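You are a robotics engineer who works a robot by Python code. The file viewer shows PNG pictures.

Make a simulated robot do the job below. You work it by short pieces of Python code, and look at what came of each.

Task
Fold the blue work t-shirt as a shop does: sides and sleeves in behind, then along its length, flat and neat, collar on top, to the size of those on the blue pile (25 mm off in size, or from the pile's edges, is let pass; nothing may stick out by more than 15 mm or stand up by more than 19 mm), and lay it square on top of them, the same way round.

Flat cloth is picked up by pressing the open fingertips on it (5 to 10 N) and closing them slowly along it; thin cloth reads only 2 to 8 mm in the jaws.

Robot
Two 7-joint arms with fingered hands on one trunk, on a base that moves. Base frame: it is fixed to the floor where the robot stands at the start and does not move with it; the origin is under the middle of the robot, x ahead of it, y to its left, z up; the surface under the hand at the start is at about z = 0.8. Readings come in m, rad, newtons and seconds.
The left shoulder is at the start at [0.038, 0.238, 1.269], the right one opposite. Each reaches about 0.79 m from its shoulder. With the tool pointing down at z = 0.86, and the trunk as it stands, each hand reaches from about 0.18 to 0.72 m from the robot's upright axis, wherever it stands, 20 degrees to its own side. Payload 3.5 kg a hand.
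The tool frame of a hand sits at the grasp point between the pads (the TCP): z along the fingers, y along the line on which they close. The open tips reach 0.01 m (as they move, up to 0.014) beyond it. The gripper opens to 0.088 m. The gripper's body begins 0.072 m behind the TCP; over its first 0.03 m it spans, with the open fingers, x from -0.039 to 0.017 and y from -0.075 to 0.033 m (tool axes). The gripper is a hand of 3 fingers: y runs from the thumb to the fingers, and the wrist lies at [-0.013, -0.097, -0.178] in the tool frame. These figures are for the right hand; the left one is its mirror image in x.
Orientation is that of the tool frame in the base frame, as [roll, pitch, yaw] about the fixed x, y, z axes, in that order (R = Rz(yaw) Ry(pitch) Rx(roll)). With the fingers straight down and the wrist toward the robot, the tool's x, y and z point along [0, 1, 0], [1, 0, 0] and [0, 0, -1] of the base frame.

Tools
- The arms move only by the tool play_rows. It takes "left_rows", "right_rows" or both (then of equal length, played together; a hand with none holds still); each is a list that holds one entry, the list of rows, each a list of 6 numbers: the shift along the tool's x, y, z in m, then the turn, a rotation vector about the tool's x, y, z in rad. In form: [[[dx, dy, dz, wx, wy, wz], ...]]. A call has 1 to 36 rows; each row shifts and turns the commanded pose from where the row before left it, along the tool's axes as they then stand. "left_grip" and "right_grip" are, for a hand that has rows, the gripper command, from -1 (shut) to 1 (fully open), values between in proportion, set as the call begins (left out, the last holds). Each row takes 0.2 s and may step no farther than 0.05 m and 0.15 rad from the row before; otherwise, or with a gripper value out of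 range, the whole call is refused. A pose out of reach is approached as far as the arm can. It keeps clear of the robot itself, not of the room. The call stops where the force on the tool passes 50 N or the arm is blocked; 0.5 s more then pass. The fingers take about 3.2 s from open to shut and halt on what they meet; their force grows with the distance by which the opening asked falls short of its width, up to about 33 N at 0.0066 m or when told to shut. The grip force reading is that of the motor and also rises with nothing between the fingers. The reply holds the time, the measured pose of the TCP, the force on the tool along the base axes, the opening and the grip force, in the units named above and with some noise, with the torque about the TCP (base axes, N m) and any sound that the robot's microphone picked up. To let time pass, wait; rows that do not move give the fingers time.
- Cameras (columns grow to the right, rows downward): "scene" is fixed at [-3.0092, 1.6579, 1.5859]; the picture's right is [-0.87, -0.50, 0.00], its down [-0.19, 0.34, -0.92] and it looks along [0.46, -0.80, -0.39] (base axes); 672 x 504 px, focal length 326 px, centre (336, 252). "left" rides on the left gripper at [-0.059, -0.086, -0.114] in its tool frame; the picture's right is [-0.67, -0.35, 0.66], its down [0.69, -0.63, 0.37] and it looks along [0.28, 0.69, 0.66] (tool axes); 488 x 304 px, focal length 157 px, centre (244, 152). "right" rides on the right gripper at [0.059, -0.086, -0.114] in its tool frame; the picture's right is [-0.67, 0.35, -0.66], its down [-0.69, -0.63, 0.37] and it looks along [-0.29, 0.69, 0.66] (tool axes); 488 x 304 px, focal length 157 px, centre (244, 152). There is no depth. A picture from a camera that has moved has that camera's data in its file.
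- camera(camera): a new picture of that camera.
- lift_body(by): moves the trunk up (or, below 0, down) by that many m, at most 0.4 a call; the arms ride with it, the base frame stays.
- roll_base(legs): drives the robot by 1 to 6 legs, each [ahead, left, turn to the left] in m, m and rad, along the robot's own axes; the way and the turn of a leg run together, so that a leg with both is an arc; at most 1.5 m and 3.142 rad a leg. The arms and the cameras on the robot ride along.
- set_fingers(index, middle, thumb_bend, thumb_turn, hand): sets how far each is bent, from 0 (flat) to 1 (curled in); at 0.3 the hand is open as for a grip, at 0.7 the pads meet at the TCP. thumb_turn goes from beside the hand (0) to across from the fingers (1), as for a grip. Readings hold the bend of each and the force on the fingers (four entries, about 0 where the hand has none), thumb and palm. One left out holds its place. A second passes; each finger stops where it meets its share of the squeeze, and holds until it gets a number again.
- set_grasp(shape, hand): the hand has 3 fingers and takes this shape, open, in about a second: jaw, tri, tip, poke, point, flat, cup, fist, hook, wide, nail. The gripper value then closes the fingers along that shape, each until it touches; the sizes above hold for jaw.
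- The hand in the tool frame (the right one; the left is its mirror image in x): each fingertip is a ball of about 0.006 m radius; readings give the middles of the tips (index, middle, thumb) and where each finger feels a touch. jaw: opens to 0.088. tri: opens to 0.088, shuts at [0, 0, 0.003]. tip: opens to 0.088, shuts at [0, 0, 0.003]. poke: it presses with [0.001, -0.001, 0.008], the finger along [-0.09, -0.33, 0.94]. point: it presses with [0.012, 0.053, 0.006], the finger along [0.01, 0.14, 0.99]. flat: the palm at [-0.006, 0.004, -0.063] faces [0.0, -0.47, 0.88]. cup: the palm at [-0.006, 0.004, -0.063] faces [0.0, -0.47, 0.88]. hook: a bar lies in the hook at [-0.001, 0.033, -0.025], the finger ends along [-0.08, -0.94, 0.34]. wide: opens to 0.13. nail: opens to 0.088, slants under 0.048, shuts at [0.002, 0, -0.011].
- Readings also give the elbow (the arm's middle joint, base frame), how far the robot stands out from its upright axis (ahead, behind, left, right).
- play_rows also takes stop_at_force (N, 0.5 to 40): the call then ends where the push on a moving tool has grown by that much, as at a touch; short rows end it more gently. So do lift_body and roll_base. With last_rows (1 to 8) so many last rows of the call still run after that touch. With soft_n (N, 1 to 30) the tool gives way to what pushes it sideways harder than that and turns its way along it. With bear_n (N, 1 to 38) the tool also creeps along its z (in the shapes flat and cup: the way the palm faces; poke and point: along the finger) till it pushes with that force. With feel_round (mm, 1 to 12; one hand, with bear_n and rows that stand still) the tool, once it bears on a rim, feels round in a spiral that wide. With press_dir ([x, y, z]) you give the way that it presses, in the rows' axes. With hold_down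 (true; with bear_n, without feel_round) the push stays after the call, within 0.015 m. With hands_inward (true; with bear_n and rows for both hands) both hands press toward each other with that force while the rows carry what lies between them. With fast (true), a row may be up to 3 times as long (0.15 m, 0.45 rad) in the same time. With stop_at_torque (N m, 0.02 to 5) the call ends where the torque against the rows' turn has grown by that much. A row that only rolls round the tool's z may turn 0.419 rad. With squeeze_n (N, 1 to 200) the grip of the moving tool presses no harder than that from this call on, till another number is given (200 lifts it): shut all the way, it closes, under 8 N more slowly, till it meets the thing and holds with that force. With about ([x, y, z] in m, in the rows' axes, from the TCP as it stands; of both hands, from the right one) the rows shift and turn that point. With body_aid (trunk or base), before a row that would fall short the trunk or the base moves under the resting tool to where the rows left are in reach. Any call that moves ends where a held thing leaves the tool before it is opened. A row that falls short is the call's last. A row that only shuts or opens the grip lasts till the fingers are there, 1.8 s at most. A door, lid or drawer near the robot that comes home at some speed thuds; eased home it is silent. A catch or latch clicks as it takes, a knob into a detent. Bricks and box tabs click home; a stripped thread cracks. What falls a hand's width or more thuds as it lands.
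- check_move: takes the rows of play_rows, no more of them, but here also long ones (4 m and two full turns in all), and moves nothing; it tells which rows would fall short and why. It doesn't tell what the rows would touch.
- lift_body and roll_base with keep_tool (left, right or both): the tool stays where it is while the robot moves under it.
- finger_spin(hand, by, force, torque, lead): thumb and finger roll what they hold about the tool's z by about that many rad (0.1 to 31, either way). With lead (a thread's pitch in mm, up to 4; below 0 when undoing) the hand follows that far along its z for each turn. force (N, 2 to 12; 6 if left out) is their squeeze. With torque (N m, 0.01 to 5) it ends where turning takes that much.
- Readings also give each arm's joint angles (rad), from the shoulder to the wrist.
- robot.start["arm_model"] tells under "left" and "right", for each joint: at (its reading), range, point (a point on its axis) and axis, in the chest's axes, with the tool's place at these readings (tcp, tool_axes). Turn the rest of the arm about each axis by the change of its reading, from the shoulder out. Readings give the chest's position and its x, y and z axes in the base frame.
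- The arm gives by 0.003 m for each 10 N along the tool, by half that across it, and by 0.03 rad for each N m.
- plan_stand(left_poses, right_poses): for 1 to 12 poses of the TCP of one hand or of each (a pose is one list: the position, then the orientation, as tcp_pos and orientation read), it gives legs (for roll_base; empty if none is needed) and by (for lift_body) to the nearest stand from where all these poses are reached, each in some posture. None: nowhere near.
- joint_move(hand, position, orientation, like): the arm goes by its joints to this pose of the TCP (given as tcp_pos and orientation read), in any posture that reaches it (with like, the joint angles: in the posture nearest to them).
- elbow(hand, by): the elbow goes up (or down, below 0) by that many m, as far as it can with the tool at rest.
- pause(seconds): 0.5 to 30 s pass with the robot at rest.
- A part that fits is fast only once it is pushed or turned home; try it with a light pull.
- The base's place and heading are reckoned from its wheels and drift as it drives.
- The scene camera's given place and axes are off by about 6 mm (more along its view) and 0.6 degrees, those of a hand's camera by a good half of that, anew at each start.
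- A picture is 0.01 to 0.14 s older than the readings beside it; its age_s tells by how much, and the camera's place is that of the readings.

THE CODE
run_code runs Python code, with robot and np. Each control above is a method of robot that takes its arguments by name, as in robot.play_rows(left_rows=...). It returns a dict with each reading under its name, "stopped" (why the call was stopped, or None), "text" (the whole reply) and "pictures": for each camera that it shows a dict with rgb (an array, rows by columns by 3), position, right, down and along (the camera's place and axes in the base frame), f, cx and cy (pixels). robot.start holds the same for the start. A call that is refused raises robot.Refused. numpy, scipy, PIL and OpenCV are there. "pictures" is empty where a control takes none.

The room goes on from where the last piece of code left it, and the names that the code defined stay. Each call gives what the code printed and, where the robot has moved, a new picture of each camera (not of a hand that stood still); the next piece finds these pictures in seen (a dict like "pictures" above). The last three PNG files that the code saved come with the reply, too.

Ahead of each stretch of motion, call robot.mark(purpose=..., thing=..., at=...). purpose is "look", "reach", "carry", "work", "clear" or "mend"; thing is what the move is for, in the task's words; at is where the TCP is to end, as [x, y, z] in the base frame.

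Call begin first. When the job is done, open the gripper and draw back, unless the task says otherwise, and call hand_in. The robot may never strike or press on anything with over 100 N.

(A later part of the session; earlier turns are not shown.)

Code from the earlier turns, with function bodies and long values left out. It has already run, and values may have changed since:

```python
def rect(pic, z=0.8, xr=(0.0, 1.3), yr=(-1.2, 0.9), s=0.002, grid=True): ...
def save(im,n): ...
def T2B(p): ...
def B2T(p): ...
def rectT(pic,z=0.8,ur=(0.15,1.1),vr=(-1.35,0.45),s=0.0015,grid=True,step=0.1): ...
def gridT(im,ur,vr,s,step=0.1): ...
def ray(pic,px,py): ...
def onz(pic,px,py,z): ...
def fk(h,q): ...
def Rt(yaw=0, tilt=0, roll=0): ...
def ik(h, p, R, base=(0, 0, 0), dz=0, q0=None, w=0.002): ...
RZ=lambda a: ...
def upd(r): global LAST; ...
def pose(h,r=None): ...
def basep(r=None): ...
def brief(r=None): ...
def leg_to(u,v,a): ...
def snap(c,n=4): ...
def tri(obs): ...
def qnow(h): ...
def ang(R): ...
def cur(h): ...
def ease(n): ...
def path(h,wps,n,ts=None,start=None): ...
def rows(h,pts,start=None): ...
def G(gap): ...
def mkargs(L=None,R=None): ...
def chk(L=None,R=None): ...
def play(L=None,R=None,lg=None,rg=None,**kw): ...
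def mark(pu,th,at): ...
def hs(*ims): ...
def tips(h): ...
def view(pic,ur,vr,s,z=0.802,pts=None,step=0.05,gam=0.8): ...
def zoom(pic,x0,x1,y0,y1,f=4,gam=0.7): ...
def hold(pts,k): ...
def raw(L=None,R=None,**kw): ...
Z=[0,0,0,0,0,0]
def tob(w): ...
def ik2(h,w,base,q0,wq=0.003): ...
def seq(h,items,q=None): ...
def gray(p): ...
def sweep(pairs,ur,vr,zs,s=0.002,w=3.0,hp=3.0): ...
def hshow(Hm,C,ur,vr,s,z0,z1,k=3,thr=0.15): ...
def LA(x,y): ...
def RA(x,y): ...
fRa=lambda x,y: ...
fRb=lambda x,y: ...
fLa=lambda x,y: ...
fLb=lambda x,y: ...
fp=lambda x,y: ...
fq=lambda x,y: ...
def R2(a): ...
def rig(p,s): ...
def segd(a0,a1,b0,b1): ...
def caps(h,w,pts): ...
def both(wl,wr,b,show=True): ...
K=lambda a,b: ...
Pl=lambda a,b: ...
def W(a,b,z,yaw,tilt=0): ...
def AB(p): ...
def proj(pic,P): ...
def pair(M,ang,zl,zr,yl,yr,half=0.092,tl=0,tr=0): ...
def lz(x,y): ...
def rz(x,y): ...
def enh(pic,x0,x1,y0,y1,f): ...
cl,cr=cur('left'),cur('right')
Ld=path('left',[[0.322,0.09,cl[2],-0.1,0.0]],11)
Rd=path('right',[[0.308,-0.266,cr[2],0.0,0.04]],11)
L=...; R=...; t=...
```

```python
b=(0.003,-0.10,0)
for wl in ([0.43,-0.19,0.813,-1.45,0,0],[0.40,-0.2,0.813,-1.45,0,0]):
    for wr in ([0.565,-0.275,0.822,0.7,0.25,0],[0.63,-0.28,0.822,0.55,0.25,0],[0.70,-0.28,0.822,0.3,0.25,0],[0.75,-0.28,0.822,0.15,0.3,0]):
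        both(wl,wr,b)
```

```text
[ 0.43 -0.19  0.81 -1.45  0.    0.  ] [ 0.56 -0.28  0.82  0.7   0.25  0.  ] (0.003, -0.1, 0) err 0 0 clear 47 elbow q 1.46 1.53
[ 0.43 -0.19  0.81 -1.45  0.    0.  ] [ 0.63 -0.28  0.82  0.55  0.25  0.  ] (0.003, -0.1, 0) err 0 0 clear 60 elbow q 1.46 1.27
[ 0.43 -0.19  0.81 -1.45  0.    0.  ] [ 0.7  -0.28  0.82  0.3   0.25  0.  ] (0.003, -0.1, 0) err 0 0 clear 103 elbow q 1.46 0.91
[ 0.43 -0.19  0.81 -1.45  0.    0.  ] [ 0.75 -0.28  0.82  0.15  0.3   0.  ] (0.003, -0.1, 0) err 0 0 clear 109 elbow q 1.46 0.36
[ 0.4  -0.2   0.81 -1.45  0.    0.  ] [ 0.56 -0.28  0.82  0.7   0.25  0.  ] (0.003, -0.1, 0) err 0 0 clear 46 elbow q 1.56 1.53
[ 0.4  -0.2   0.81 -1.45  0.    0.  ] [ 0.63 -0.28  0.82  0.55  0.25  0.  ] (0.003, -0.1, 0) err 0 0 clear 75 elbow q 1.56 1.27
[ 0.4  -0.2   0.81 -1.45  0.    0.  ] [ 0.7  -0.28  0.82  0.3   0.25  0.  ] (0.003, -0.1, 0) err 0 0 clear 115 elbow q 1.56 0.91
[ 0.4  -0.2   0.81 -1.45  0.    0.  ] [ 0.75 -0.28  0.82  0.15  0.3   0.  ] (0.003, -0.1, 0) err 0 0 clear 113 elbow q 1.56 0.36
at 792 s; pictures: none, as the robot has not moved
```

```python
mark('mend','far sleeve of the blue work t-shirt',[0.745,-0.285,0.82])
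upd(robot.roll_base(legs=[leg_to(0.003,-0.10,0)])); brief()
L=path('left',[[0.445,-0.13,0.89,-1.25,0],[0.44,-0.17,0.8145,-1.45,0]],14); R=path('right',[[0.52,-0.3,0.88,0.7,0.2],[0.535,-0.272,0.8200,0.7,0.25]],14)
R2s=path('right',[[0.63,-0.277,0.8195,0.5,0.25],[0.742,-0.283,0.8195,0.2,0.28]],16,start=R[-1])
t=chk(hold(L,16),np.vstack([R,R2s]))
if 'short' not in t:
    play(L,R,lg=0.05,rg=0.03)
    raw([[0,0,.001,0,0,0]]*2+[Z]*3,None,bear_n=5,hold_down=True)
    play(None,path('right',[[0.63,-0.277,0.8195,0.5,0.25],[0.742,-0.283,0.8195,0.2,0.28]],16))
    play(None,path('right',[[0.745,-0.284,0.85,0.2,0.28],[0.66,-0.29,0.92,0.3,0.1]],8))
    pr=snap('right',8); pl=snap('left',6)
    save(hs(zoom(pr,0,330,0,304,f=3,gam=0.6),view(pr,(0.48,0.84),(-0.45,-0.05),0.0004,z=0.808,gam=0.6)),'b.png')
```

```text
t 793.4 stopped None base [ 0.006 -0.101  0.003] chest z 1.1792
left [0.4726 0.028  0.9676] roll,tilt,yaw [ 0.003 -0.007 -0.251] F [-0.2  0.7  0.3] gap 0.0505 gf 0.2 ff [0.1, 0.0, 0.0, 0.0, 0.1, 0.0] elb [0.294 0.337 1.181] q [1.342, 1.093, -1.26, 2.178, 1.285, -1.447, 1.674]
right [ 0.5015 -0.4417  0.967 ] roll,tilt,yaw [ 0.005 -0.009  0.346] F [-0.7  0.7  1.8] gap 0.0502 gf 0.1 ff [0.0, 0.0, 0.0, 0.0, 0.0, 0.1] elb [ 0.171 -0.57   1.02 ] q [0.445, 0.935, 0.019, 1.904, 1.559, -1.738, 0.614]
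left_rows max step 0.024 0.13
right_rows max step 0.022 0.059
every row is in reach
left fingertips at the last pose, as now bent (base frame): [[0.481, -0.033, 0.81], [0.494, -0.026, 0.811], [0.457, 0.025, 0.812]]
right fingertips at the last pose, as now bent (base frame): [[0.817, 0.019, 0.825], [0.825, 0.007, 0.825], [0.769, -0.018, 0.808]]
t 796.7 stopped None base [ 0.006 -0.101  0.003] chest z 1.1787
left [ 0.4399 -0.1698  0.8145] roll,tilt,yaw [-2.00e-03 -1.00e-03 -1.45e+00] F [-0.5 -0.   0.6] gap 0.0505 gf 0.0 ff [0.1, 0.0, 0.0, 0.1, 0.0, 0.1] elb [0.339 0.189 1.064] q [1.204, 0.463, -1.365, 1.508, 1.534, -0.846, 0.002]
right [ 0.5352 -0.2718  0.8198] roll,tilt,yaw [0.    0.252 0.7  ] F [0.6 0.3 3.4] gap 0.0302 gf 0.1 ff [0.1, 0.0, 0.0, 0.1, 0.0, 0.0] elb [ 0.164 -0.447  0.916] q [0.374, 0.419, -0.169, 1.688, 1.141, -1.194, -0.099]
t 797.8 stopped None base [ 0.006 -0.101  0.003] chest z 1.1788
left [ 0.4395 -0.1698  0.8115] roll,tilt,yaw [-0.002  0.004 -1.45 ] F [-0.8  1.3  4.5] gap 0.0493 gf 0.1 ff [0.1, 0.1, 0.0, 0.0, 0.0, 0.0] elb [0.338 0.189 1.062] q [1.196, 0.459, -1.365, 1.501, 1.529, -0.84, -0.007]
right [ 0.535  -0.2715  0.8197] roll,tilt,yaw [0.   0.25 0.7 ] F [-0.4 -0.1  3.4] gap 0.0302 gf 0.1 ff [0.0, 0.0, 0.1, 0.0, 0.0, 0.1] elb [ 0.164 -0.447  0.916] q [0.375, 0.419, -0.171, 1.688, 1.141, -1.194, -0.099]
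t 801.8 stopped None base [ 0.006 -0.101  0.003] chest z 1.1788
left [ 0.4399 -0.1698  0.8116] roll,tilt,yaw [-0.002  0.004 -1.449] F [0.5 0.7 4.7] gap 0.0246 gf 0.5 ff [0.0, 0.0, 0.0, 0.0, 0.1, 0.0] elb [0.338 0.189 1.062] q [1.197, 0.459, -1.365, 1.503, 1.527, -0.841, -0.002]
right [ 0.743  -0.2834  0.8195] roll,tilt,yaw [0.003 0.28  0.203] F [-0.6 -1.2  1.5] gap 0.0284 gf 0.0 ff [0.1, 0.1, 0.0, 0.0, 0.0, 0.0] elb [ 0.323 -0.351  1.026] q [1.037, 0.236, -0.129, 0.567, 0.641, -0.621, 0.016]
t 804.5 stopped None base [ 0.006 -0.101  0.003] chest z 1.1788
left [ 0.4398 -0.1699  0.8116] roll,tilt,yaw [-0.002  0.004 -1.449] F [0.4 0.9 4.9] gap 0.0244 gf 0.5 ff [0.1, 0.1, 0.1, 0.0, 0.0, 0.1] elb [0.338 0.189 1.062] q [1.197, 0.459, -1.365, 1.501, 1.527, -0.841, -0.003]
right [ 0.6592 -0.2887  0.9201] roll,tilt,yaw [-0.005  0.105  0.291] F [0.2 0.9 2.5] gap 0.0284 gf 0.1 ff [0.0, 0.0, 0.0, 0.1, 0.1, 0.1] elb [ 0.287 -0.383  0.983] q [0.843, 0.283, -0.026, 1.349, 0.833, -1.541, 0.391]
at 805 s; pictures: scene, right, left, b.png
```

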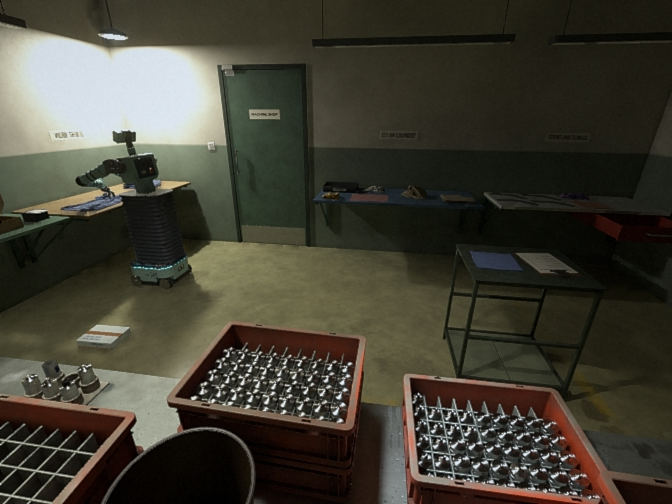

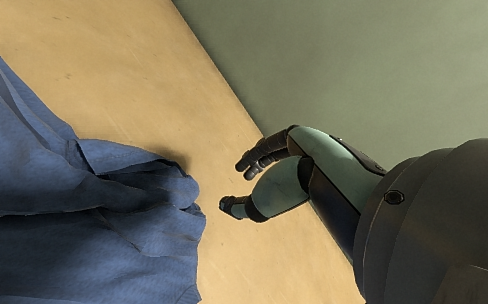

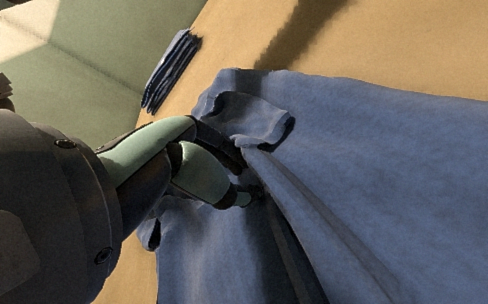

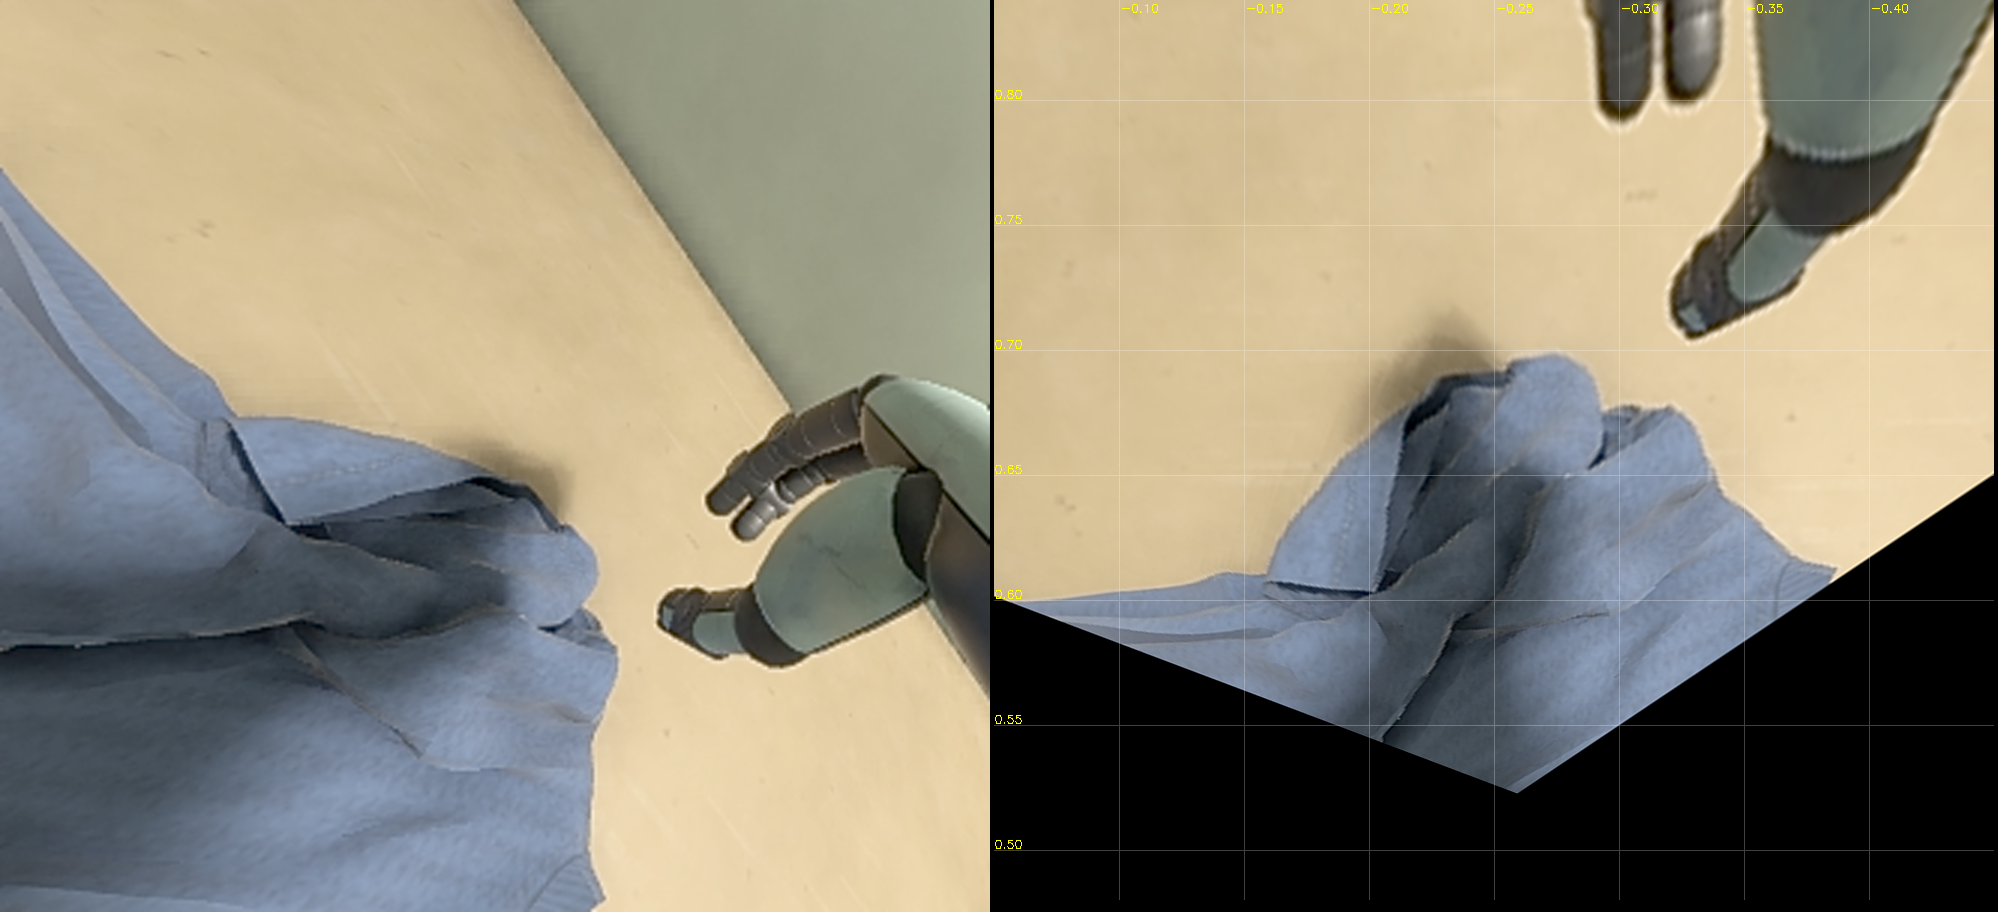

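```python
mark('mend','blue work t-shirt',[0.45,-0.08,1.02])
raw([Z]*3,None,left_grip=G(0.045))
L=path('left',[[0.44,-0.165,0.86,-1.45,0],[0.47,-0.03,1.02,-1.2,-0.15]],12); R=path('right',[[0.56,-0.42,1.0,0.9,-0.1]],12)
t=chk(L,R)
if 'short' not in t:
    play(L,R)
    pr=snap('right',10); pl=snap('left',10)
    save(hs(view(pl,(0.24,0.76),(-0.46,0.06),0.0006,z=0.81,gam=0.55),view(pr,(0.24,0.76),(-0.46,0.1),0.0006,z=0.81,gam=0.65)),'a.png')
    save(hs(zoom(pl,150,450,0,304,f=3,gam=0.55),zoom(pr,0,300,0,304,f=3,gam=0.65)),'b.png')
```

```text
t 806.2 stopped None base [ 0.006 -0.101  0.003] chest z 1.1787
left [ 0.4397 -0.1697  0.811 ] roll,tilt,yaw [-0.002  0.002 -1.449] F [-0.2  1.2  3.3] gap 0.0342 gf 6.2 ff [0.1, 0.0, 0.1, 0.0, 0.1, 0.0] elb [0.338 0.189 1.062] q [1.196, 0.459, -1.365, 1.501, 1.527, -0.841, -0.003]
right [ 0.6593 -0.2891  0.9203] roll,tilt,yaw [-0.005  0.105  0.291] F [0.4 0.2 1.8] gap 0.0284 gf 0.0 ff [0.0, 0.1, 0.0, 0.0, 0.0, 0.1] elb [ 0.287 -0.383  0.983] q [0.843, 0.283, -0.024, 1.349, 0.834, -1.541, 0.391]
left_rows max step 0.029 0.048
right_rows max step 0.021 0.073
every row is in reach
left fingertips at the last pose, as now bent (base frame): [[0.458, 0.122, 1.015], [0.47, 0.129, 1.014], [0.439, 0.148, 1.021]]
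right fingertips at the last pose, as now bent (base frame): [[0.675, -0.174, 0.995], [0.688, -0.178, 0.995], [0.667, -0.215, 1.0]]
t 807.8 stopped stopped in row 3 (left hand): the held thing left the tool; the commanded pose is now the measured one base [ 0.006 -0.101  0.003] chest z 1.1789
left [ 0.4402 -0.1655  0.8519] roll,tilt,yaw [-0.002  0.002 -1.449] F [ 0.9  0.1 -1.1] gap 0.0435 gf 0.0 ff [0.0, 0.0, 0.1, 0.1, 0.0, 0.0] elb [0.345 0.2   1.087] q [1.262, 0.518, -1.344, 1.597, 1.571, -0.899, 0.075]
right [ 0.6452 -0.3077  0.9316] roll,tilt,yaw [-0.004  0.069  0.387] F [ 0.2  0.5 -0.6] gap 0.0284 gf 0.1 ff [0.1, 0.0, 0.1, 0.1, 0.1, 0.0] elb [ 0.286 -0.394  0.985] q [0.838, 0.312, 0.037, 1.386, 0.976, -1.672, 0.312]
at 808 s; pictures: scene, right, left, a.png, b.png
```

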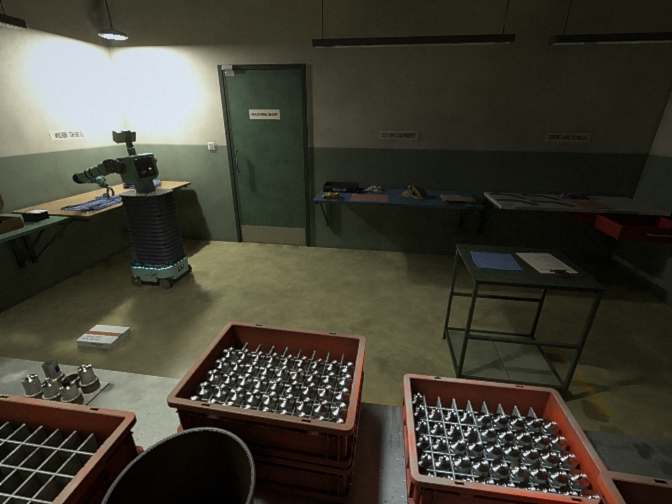

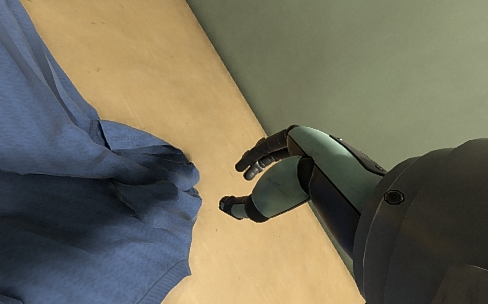

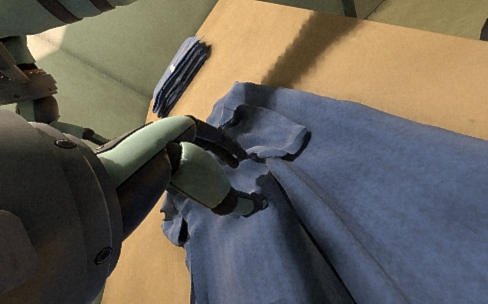

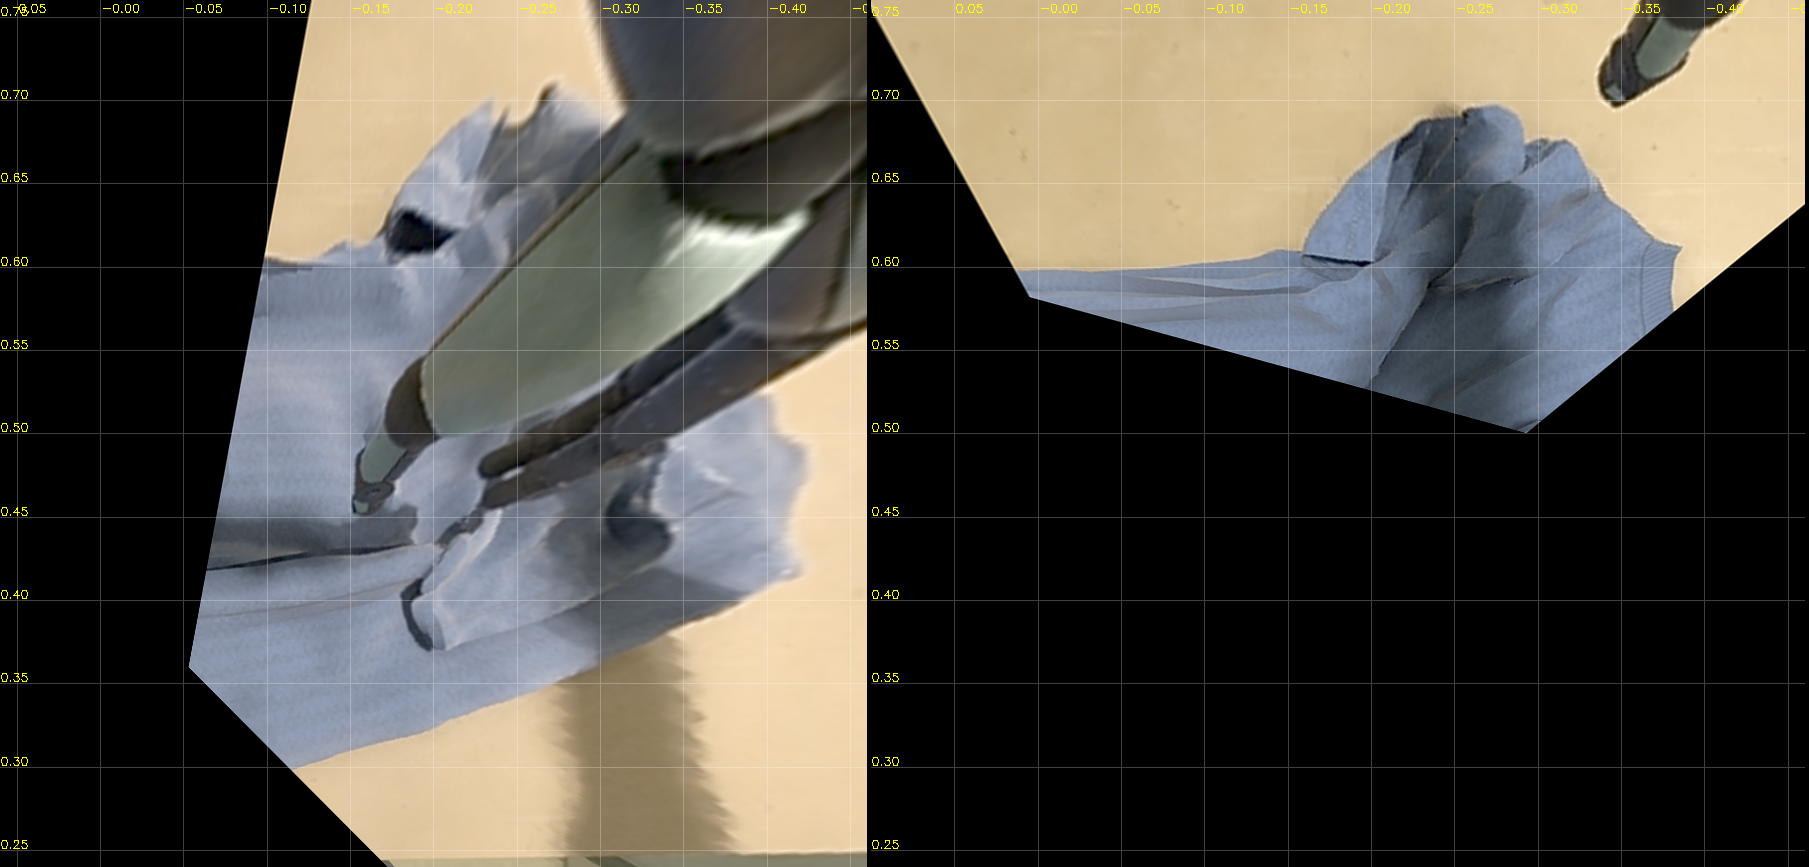

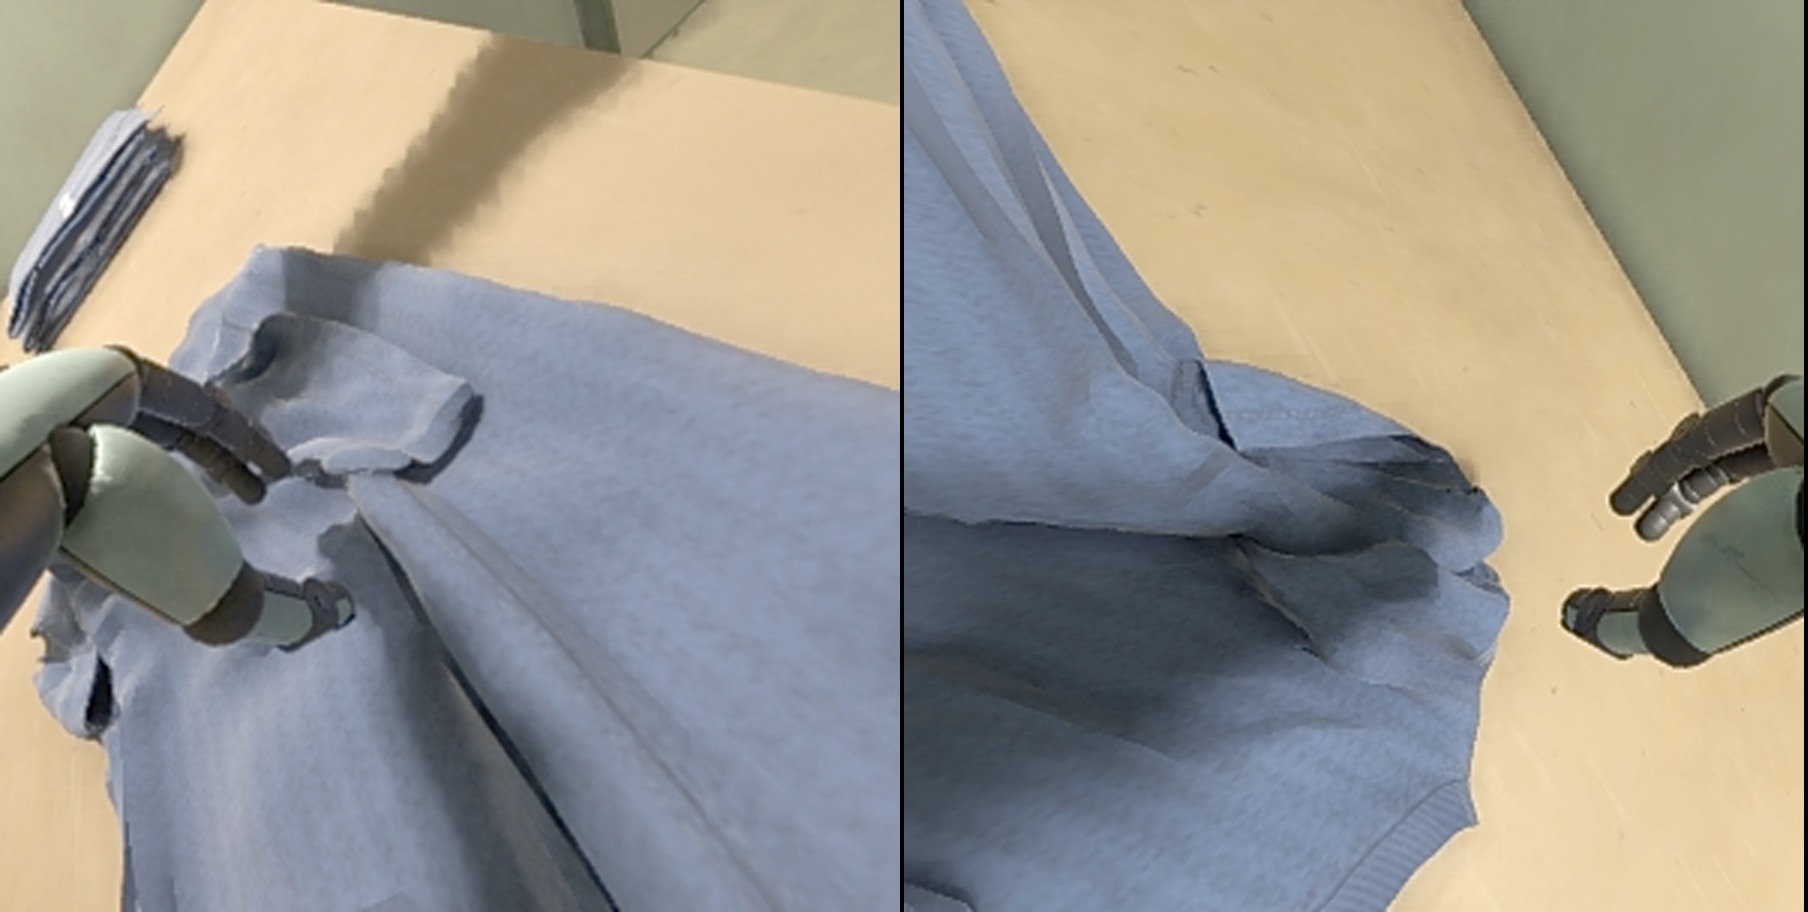

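```python
L=path('left',[[0.45,-0.14,0.9,-1.35,0],[0.55,0.045,0.99,-0.4,0]],14); R=path('right',[[0.46,-0.24,1.0,0.6,0]],14)
t=chk(L,R)
if 'short' not in t:
    mark('mend','far sleeve of the blue work t-shirt',[0.635,-0.19,0.826])
    play(L,R)
    upd(robot.roll_base(legs=[leg_to(0.003,-0.32,0)])); brief()
    pr=snap('right',10); pl=snap('left',10)
    save(hs(view(pl,(0.26,0.76),(-0.46,0.06),0.0006,z=0.81,gam=0.55),view(pr,(0.26,0.76),(-0.46,0.1),0.0006,z=0.81,gam=0.65)),'a.png')
    save(hs(zoom(pl,220,420,40,240,f=5,gam=0.55),zoom(pr,80,280,40,240,f=4,gam=0.65)),'b.png')
```

```text
left_rows max step 0.027 0.112
right_rows max step 0.02 0.022
every row is in reach
left fingertips at the last pose, as now bent (base frame): [[0.526, 0.23, 0.987], [0.526, 0.244, 0.988], [0.47, 0.237, 0.988]]
right fingertips at the last pose, as now bent (base frame): [[0.522, -0.042, 0.997], [0.534, -0.05, 0.997], [0.502, -0.079, 0.997]]
t 811.6 stopped None base [ 0.006 -0.101  0.003] chest z 1.179
left [0.5492 0.0448 0.9902] roll,tilt,yaw [-0.003  0.004 -0.403] F [-1.3 -0.3  0. ] gap 0.0441 gf 0.0 ff [0.1, 0.0, 0.0, 0.0, 0.0, 0.0] elb [0.3   0.332 1.197] q [1.419, 1.089, -1.267, 1.866, 1.426, -1.161, 1.15]
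right [ 0.4596 -0.2395  1.0005] roll,tilt,yaw [ 0.    -0.002  0.599] F [ 2.5 -0.5  0.3] gap 0.0284 gf 0.0 ff [0.0, 0.0, 0.1, 0.0, 0.0, 0.1] elb [ 0.248 -0.427  0.959] q [0.675, 0.403, -0.131, 2.171, 1.62, -2.417, 1.075]
t 813.9 stopped None base [ 0.001 -0.317 -0.005] chest z 1.179
left [ 0.5468 -0.1773  0.9904] roll,tilt,yaw [-0.002  0.004 -0.408] F [-0.3 -0.2 -0.7] gap 0.0441 gf 0.0 ff [0.1, 0.0, 0.0, 0.1, 0.1, 0.0] elb [0.299 0.11  1.197] q [1.419, 1.089, -1.267, 1.866, 1.428, -1.161, 1.15]
right [ 0.4558 -0.4612  1.0005] roll,tilt,yaw [ 0.002 -0.002  0.593] F [ 1.4 -0.6  1.7] gap 0.0284 gf 0.1 ff [0.0, 0.0, 0.0, 0.0, 0.1, 0.1] elb [ 0.243 -0.647  0.959] q [0.675, 0.403, -0.131, 2.171, 1.62, -2.417, 1.075]
at 814 s; pictures: scene, right, left, a.png, b.png
```

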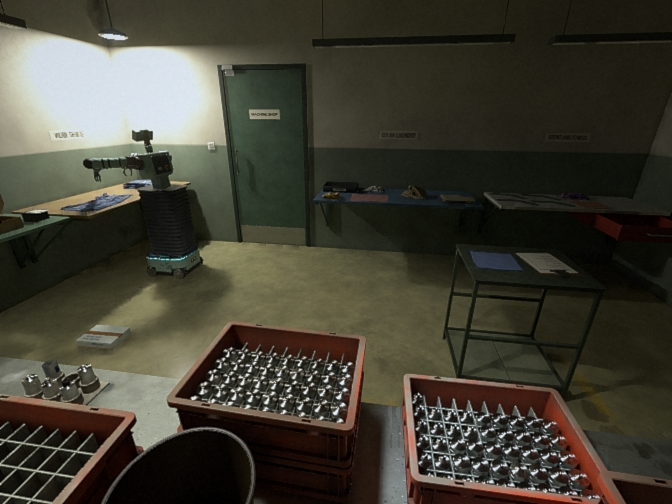

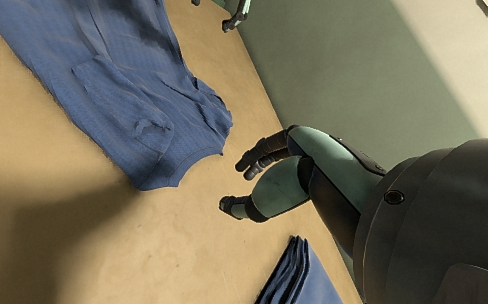

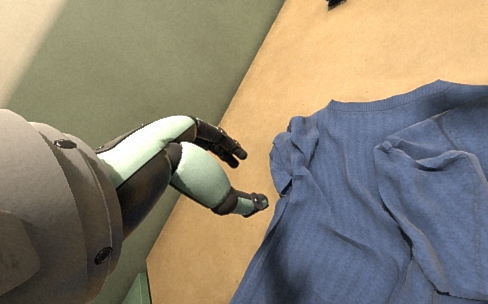

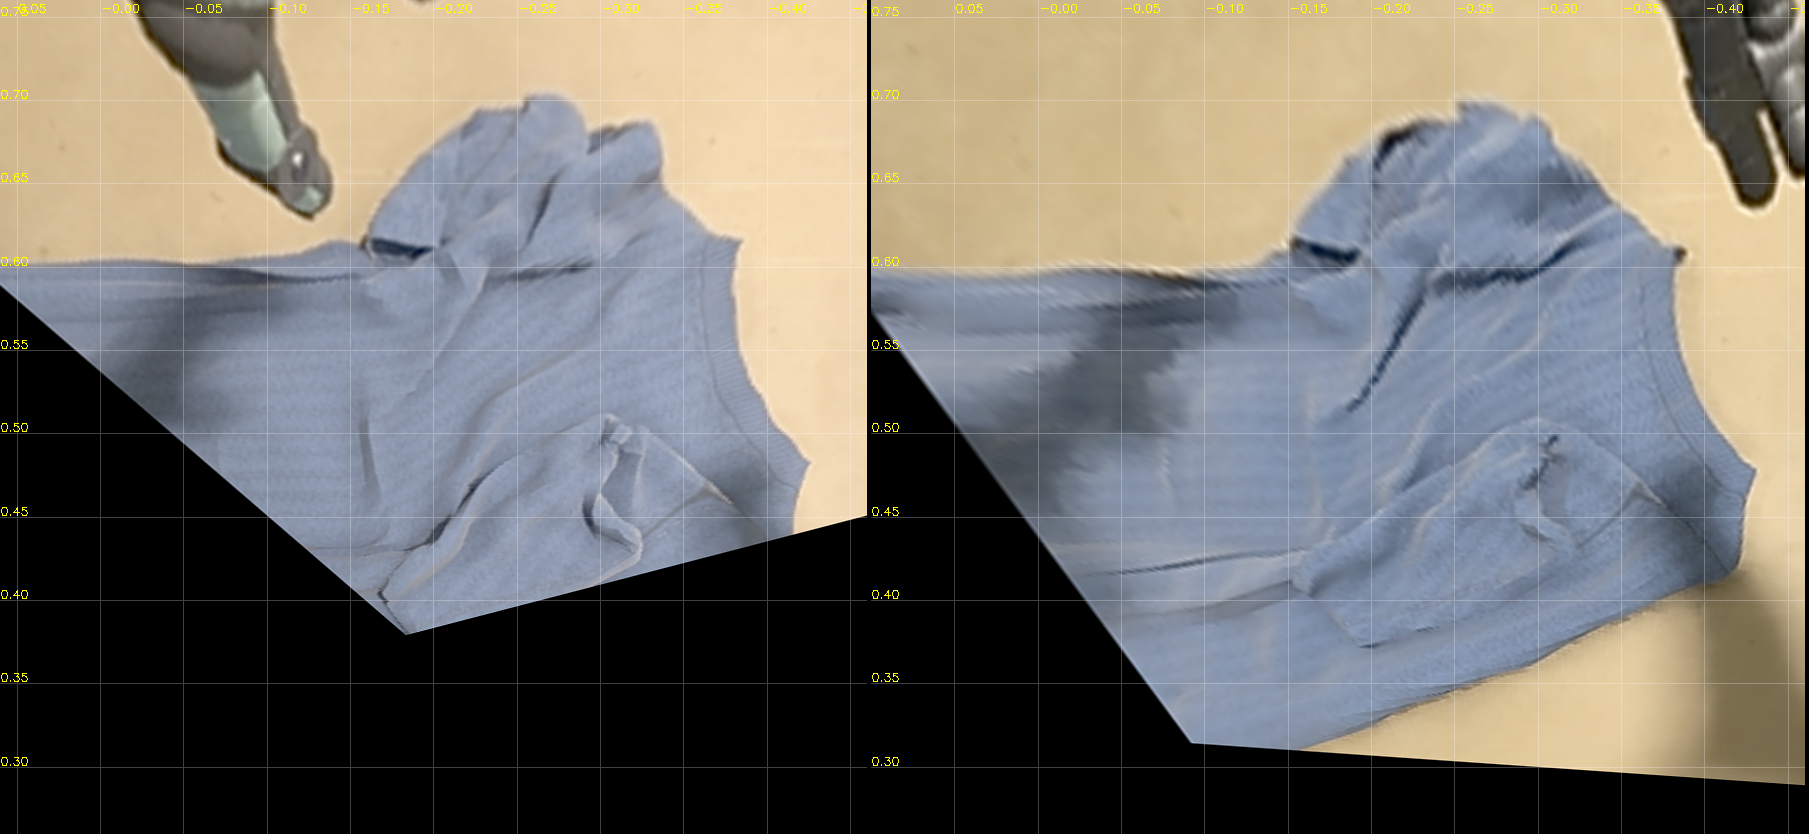

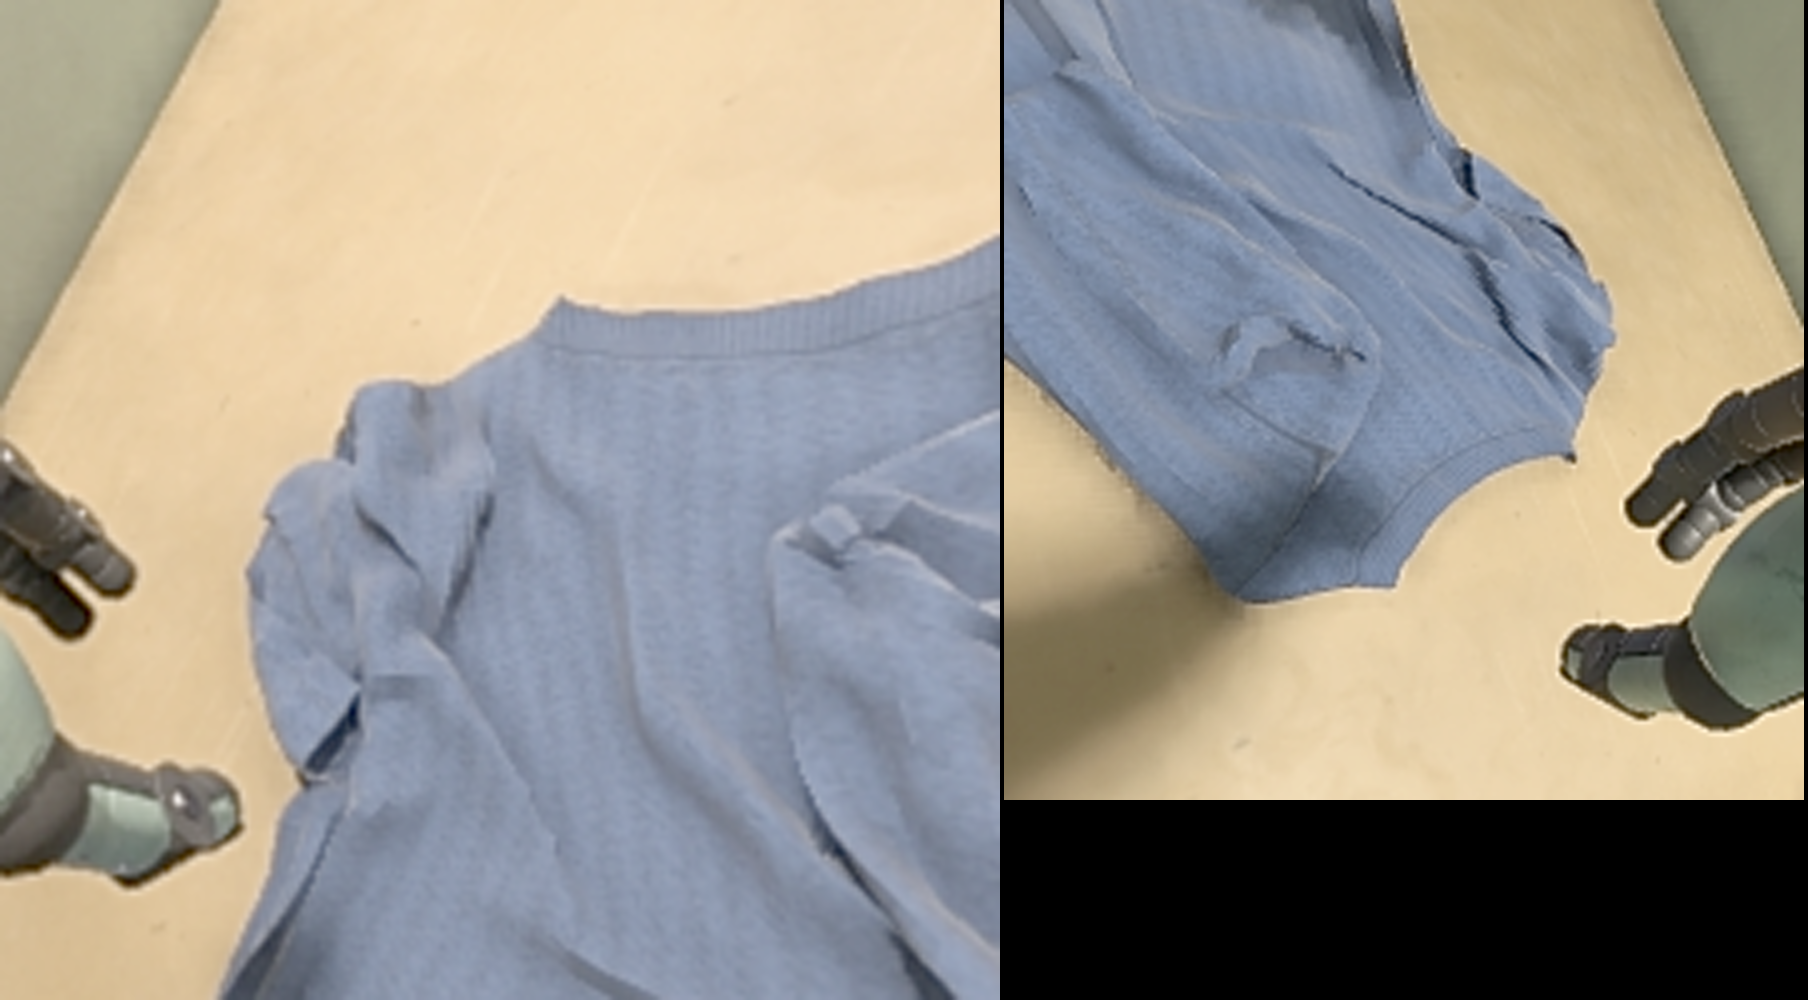

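```python
L=path('left',[[0.625,-0.18,0.90,-0.5,0]],7); R=path('right',[[0.45,-0.40,0.90,0.5,0]],7)
play(L,R,lg=0.04,rg=0.03); pl2=snap('left',12)
L=path('left',[[0.66,-0.205,0.88,-0.55,0]],4); R=path('right',[[0.445,-0.385,0.86,0.5,0]],4)
play(L,R); pl3=snap('left',12); pr3=snap('right',6)
ur,vr=(0.57,0.73),(-0.35,-0.13)
Hm,C=sweep([(pl2,pl3)],ur,vr,np.arange(0.80,0.856,0.001),s=0.001,w=3.5)[:2]
im=hshow(Hm,C,ur,vr,0.001,0.8,0.85,k=4)
save(hs(im,view(pl3,ur,vr,0.00025,z=0.82,gam=0.55,pts=tips('left'),step=0.02)),'b.png')
save(hs(zoom(pl2,220,400,80,260,f=5,gam=0.55),zoom(pl3,220,400,80,260,f=5,gam=0.55)),'c.png')
```

```text
t 816.3 stopped None base [ 0.    -0.316 -0.005] chest z 1.1788
left [ 0.625  -0.179   0.8999] roll,tilt,yaw [-0.004 -0.002 -0.501] F [-0.2  0.7 -2.6] gap 0.0403 gf 0.1 ff [0.0, 0.1, 0.0, 0.1, 0.0, 0.0] elb [0.327 0.06  1.137] q [1.306, 0.833, -1.276, 1.368, 1.431, -0.906, 0.668]
right [ 0.4502 -0.4002  0.8993] roll,tilt,yaw [-0.007  0.002  0.501] F [ 2.6 -2.6  1.4] gap 0.0284 gf 0.1 ff [0.0, 0.0, 0.0, 0.0, 0.0, 0.0] elb [ 0.186 -0.603  0.909] q [0.478, 0.229, -0.358, 2.093, 0.998, -2.035, 0.848]
t 817.7 stopped None base [ 0.    -0.316 -0.005] chest z 1.1788
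left [ 0.6601 -0.206   0.8797] roll,tilt,yaw [-0.003 -0.    -0.55 ] F [-0.1  2.2  1. ] gap 0.0403 gf 0.0 ff [0.1, 0.0, 0.1, 0.1, 0.0, 0.0] elb [0.346 0.009 1.118] q [1.318, 0.646, -1.251, 1.066, 1.529, -0.862, 0.417]
right [ 0.4451 -0.3855  0.8603] roll,tilt,yaw [0.002 0.004 0.501] F [ 2.3 -1.3  2.9] gap 0.0284 gf 0.0 ff [0.1, 0.1, 0.0, 0.1, 0.0, 0.1] elb [ 0.168 -0.603  0.901] q [0.417, 0.23, -0.436, 2.033, 0.857, -1.852, 0.778]
at 818 s; pictures: scene, right, left, b.png, c.png
```

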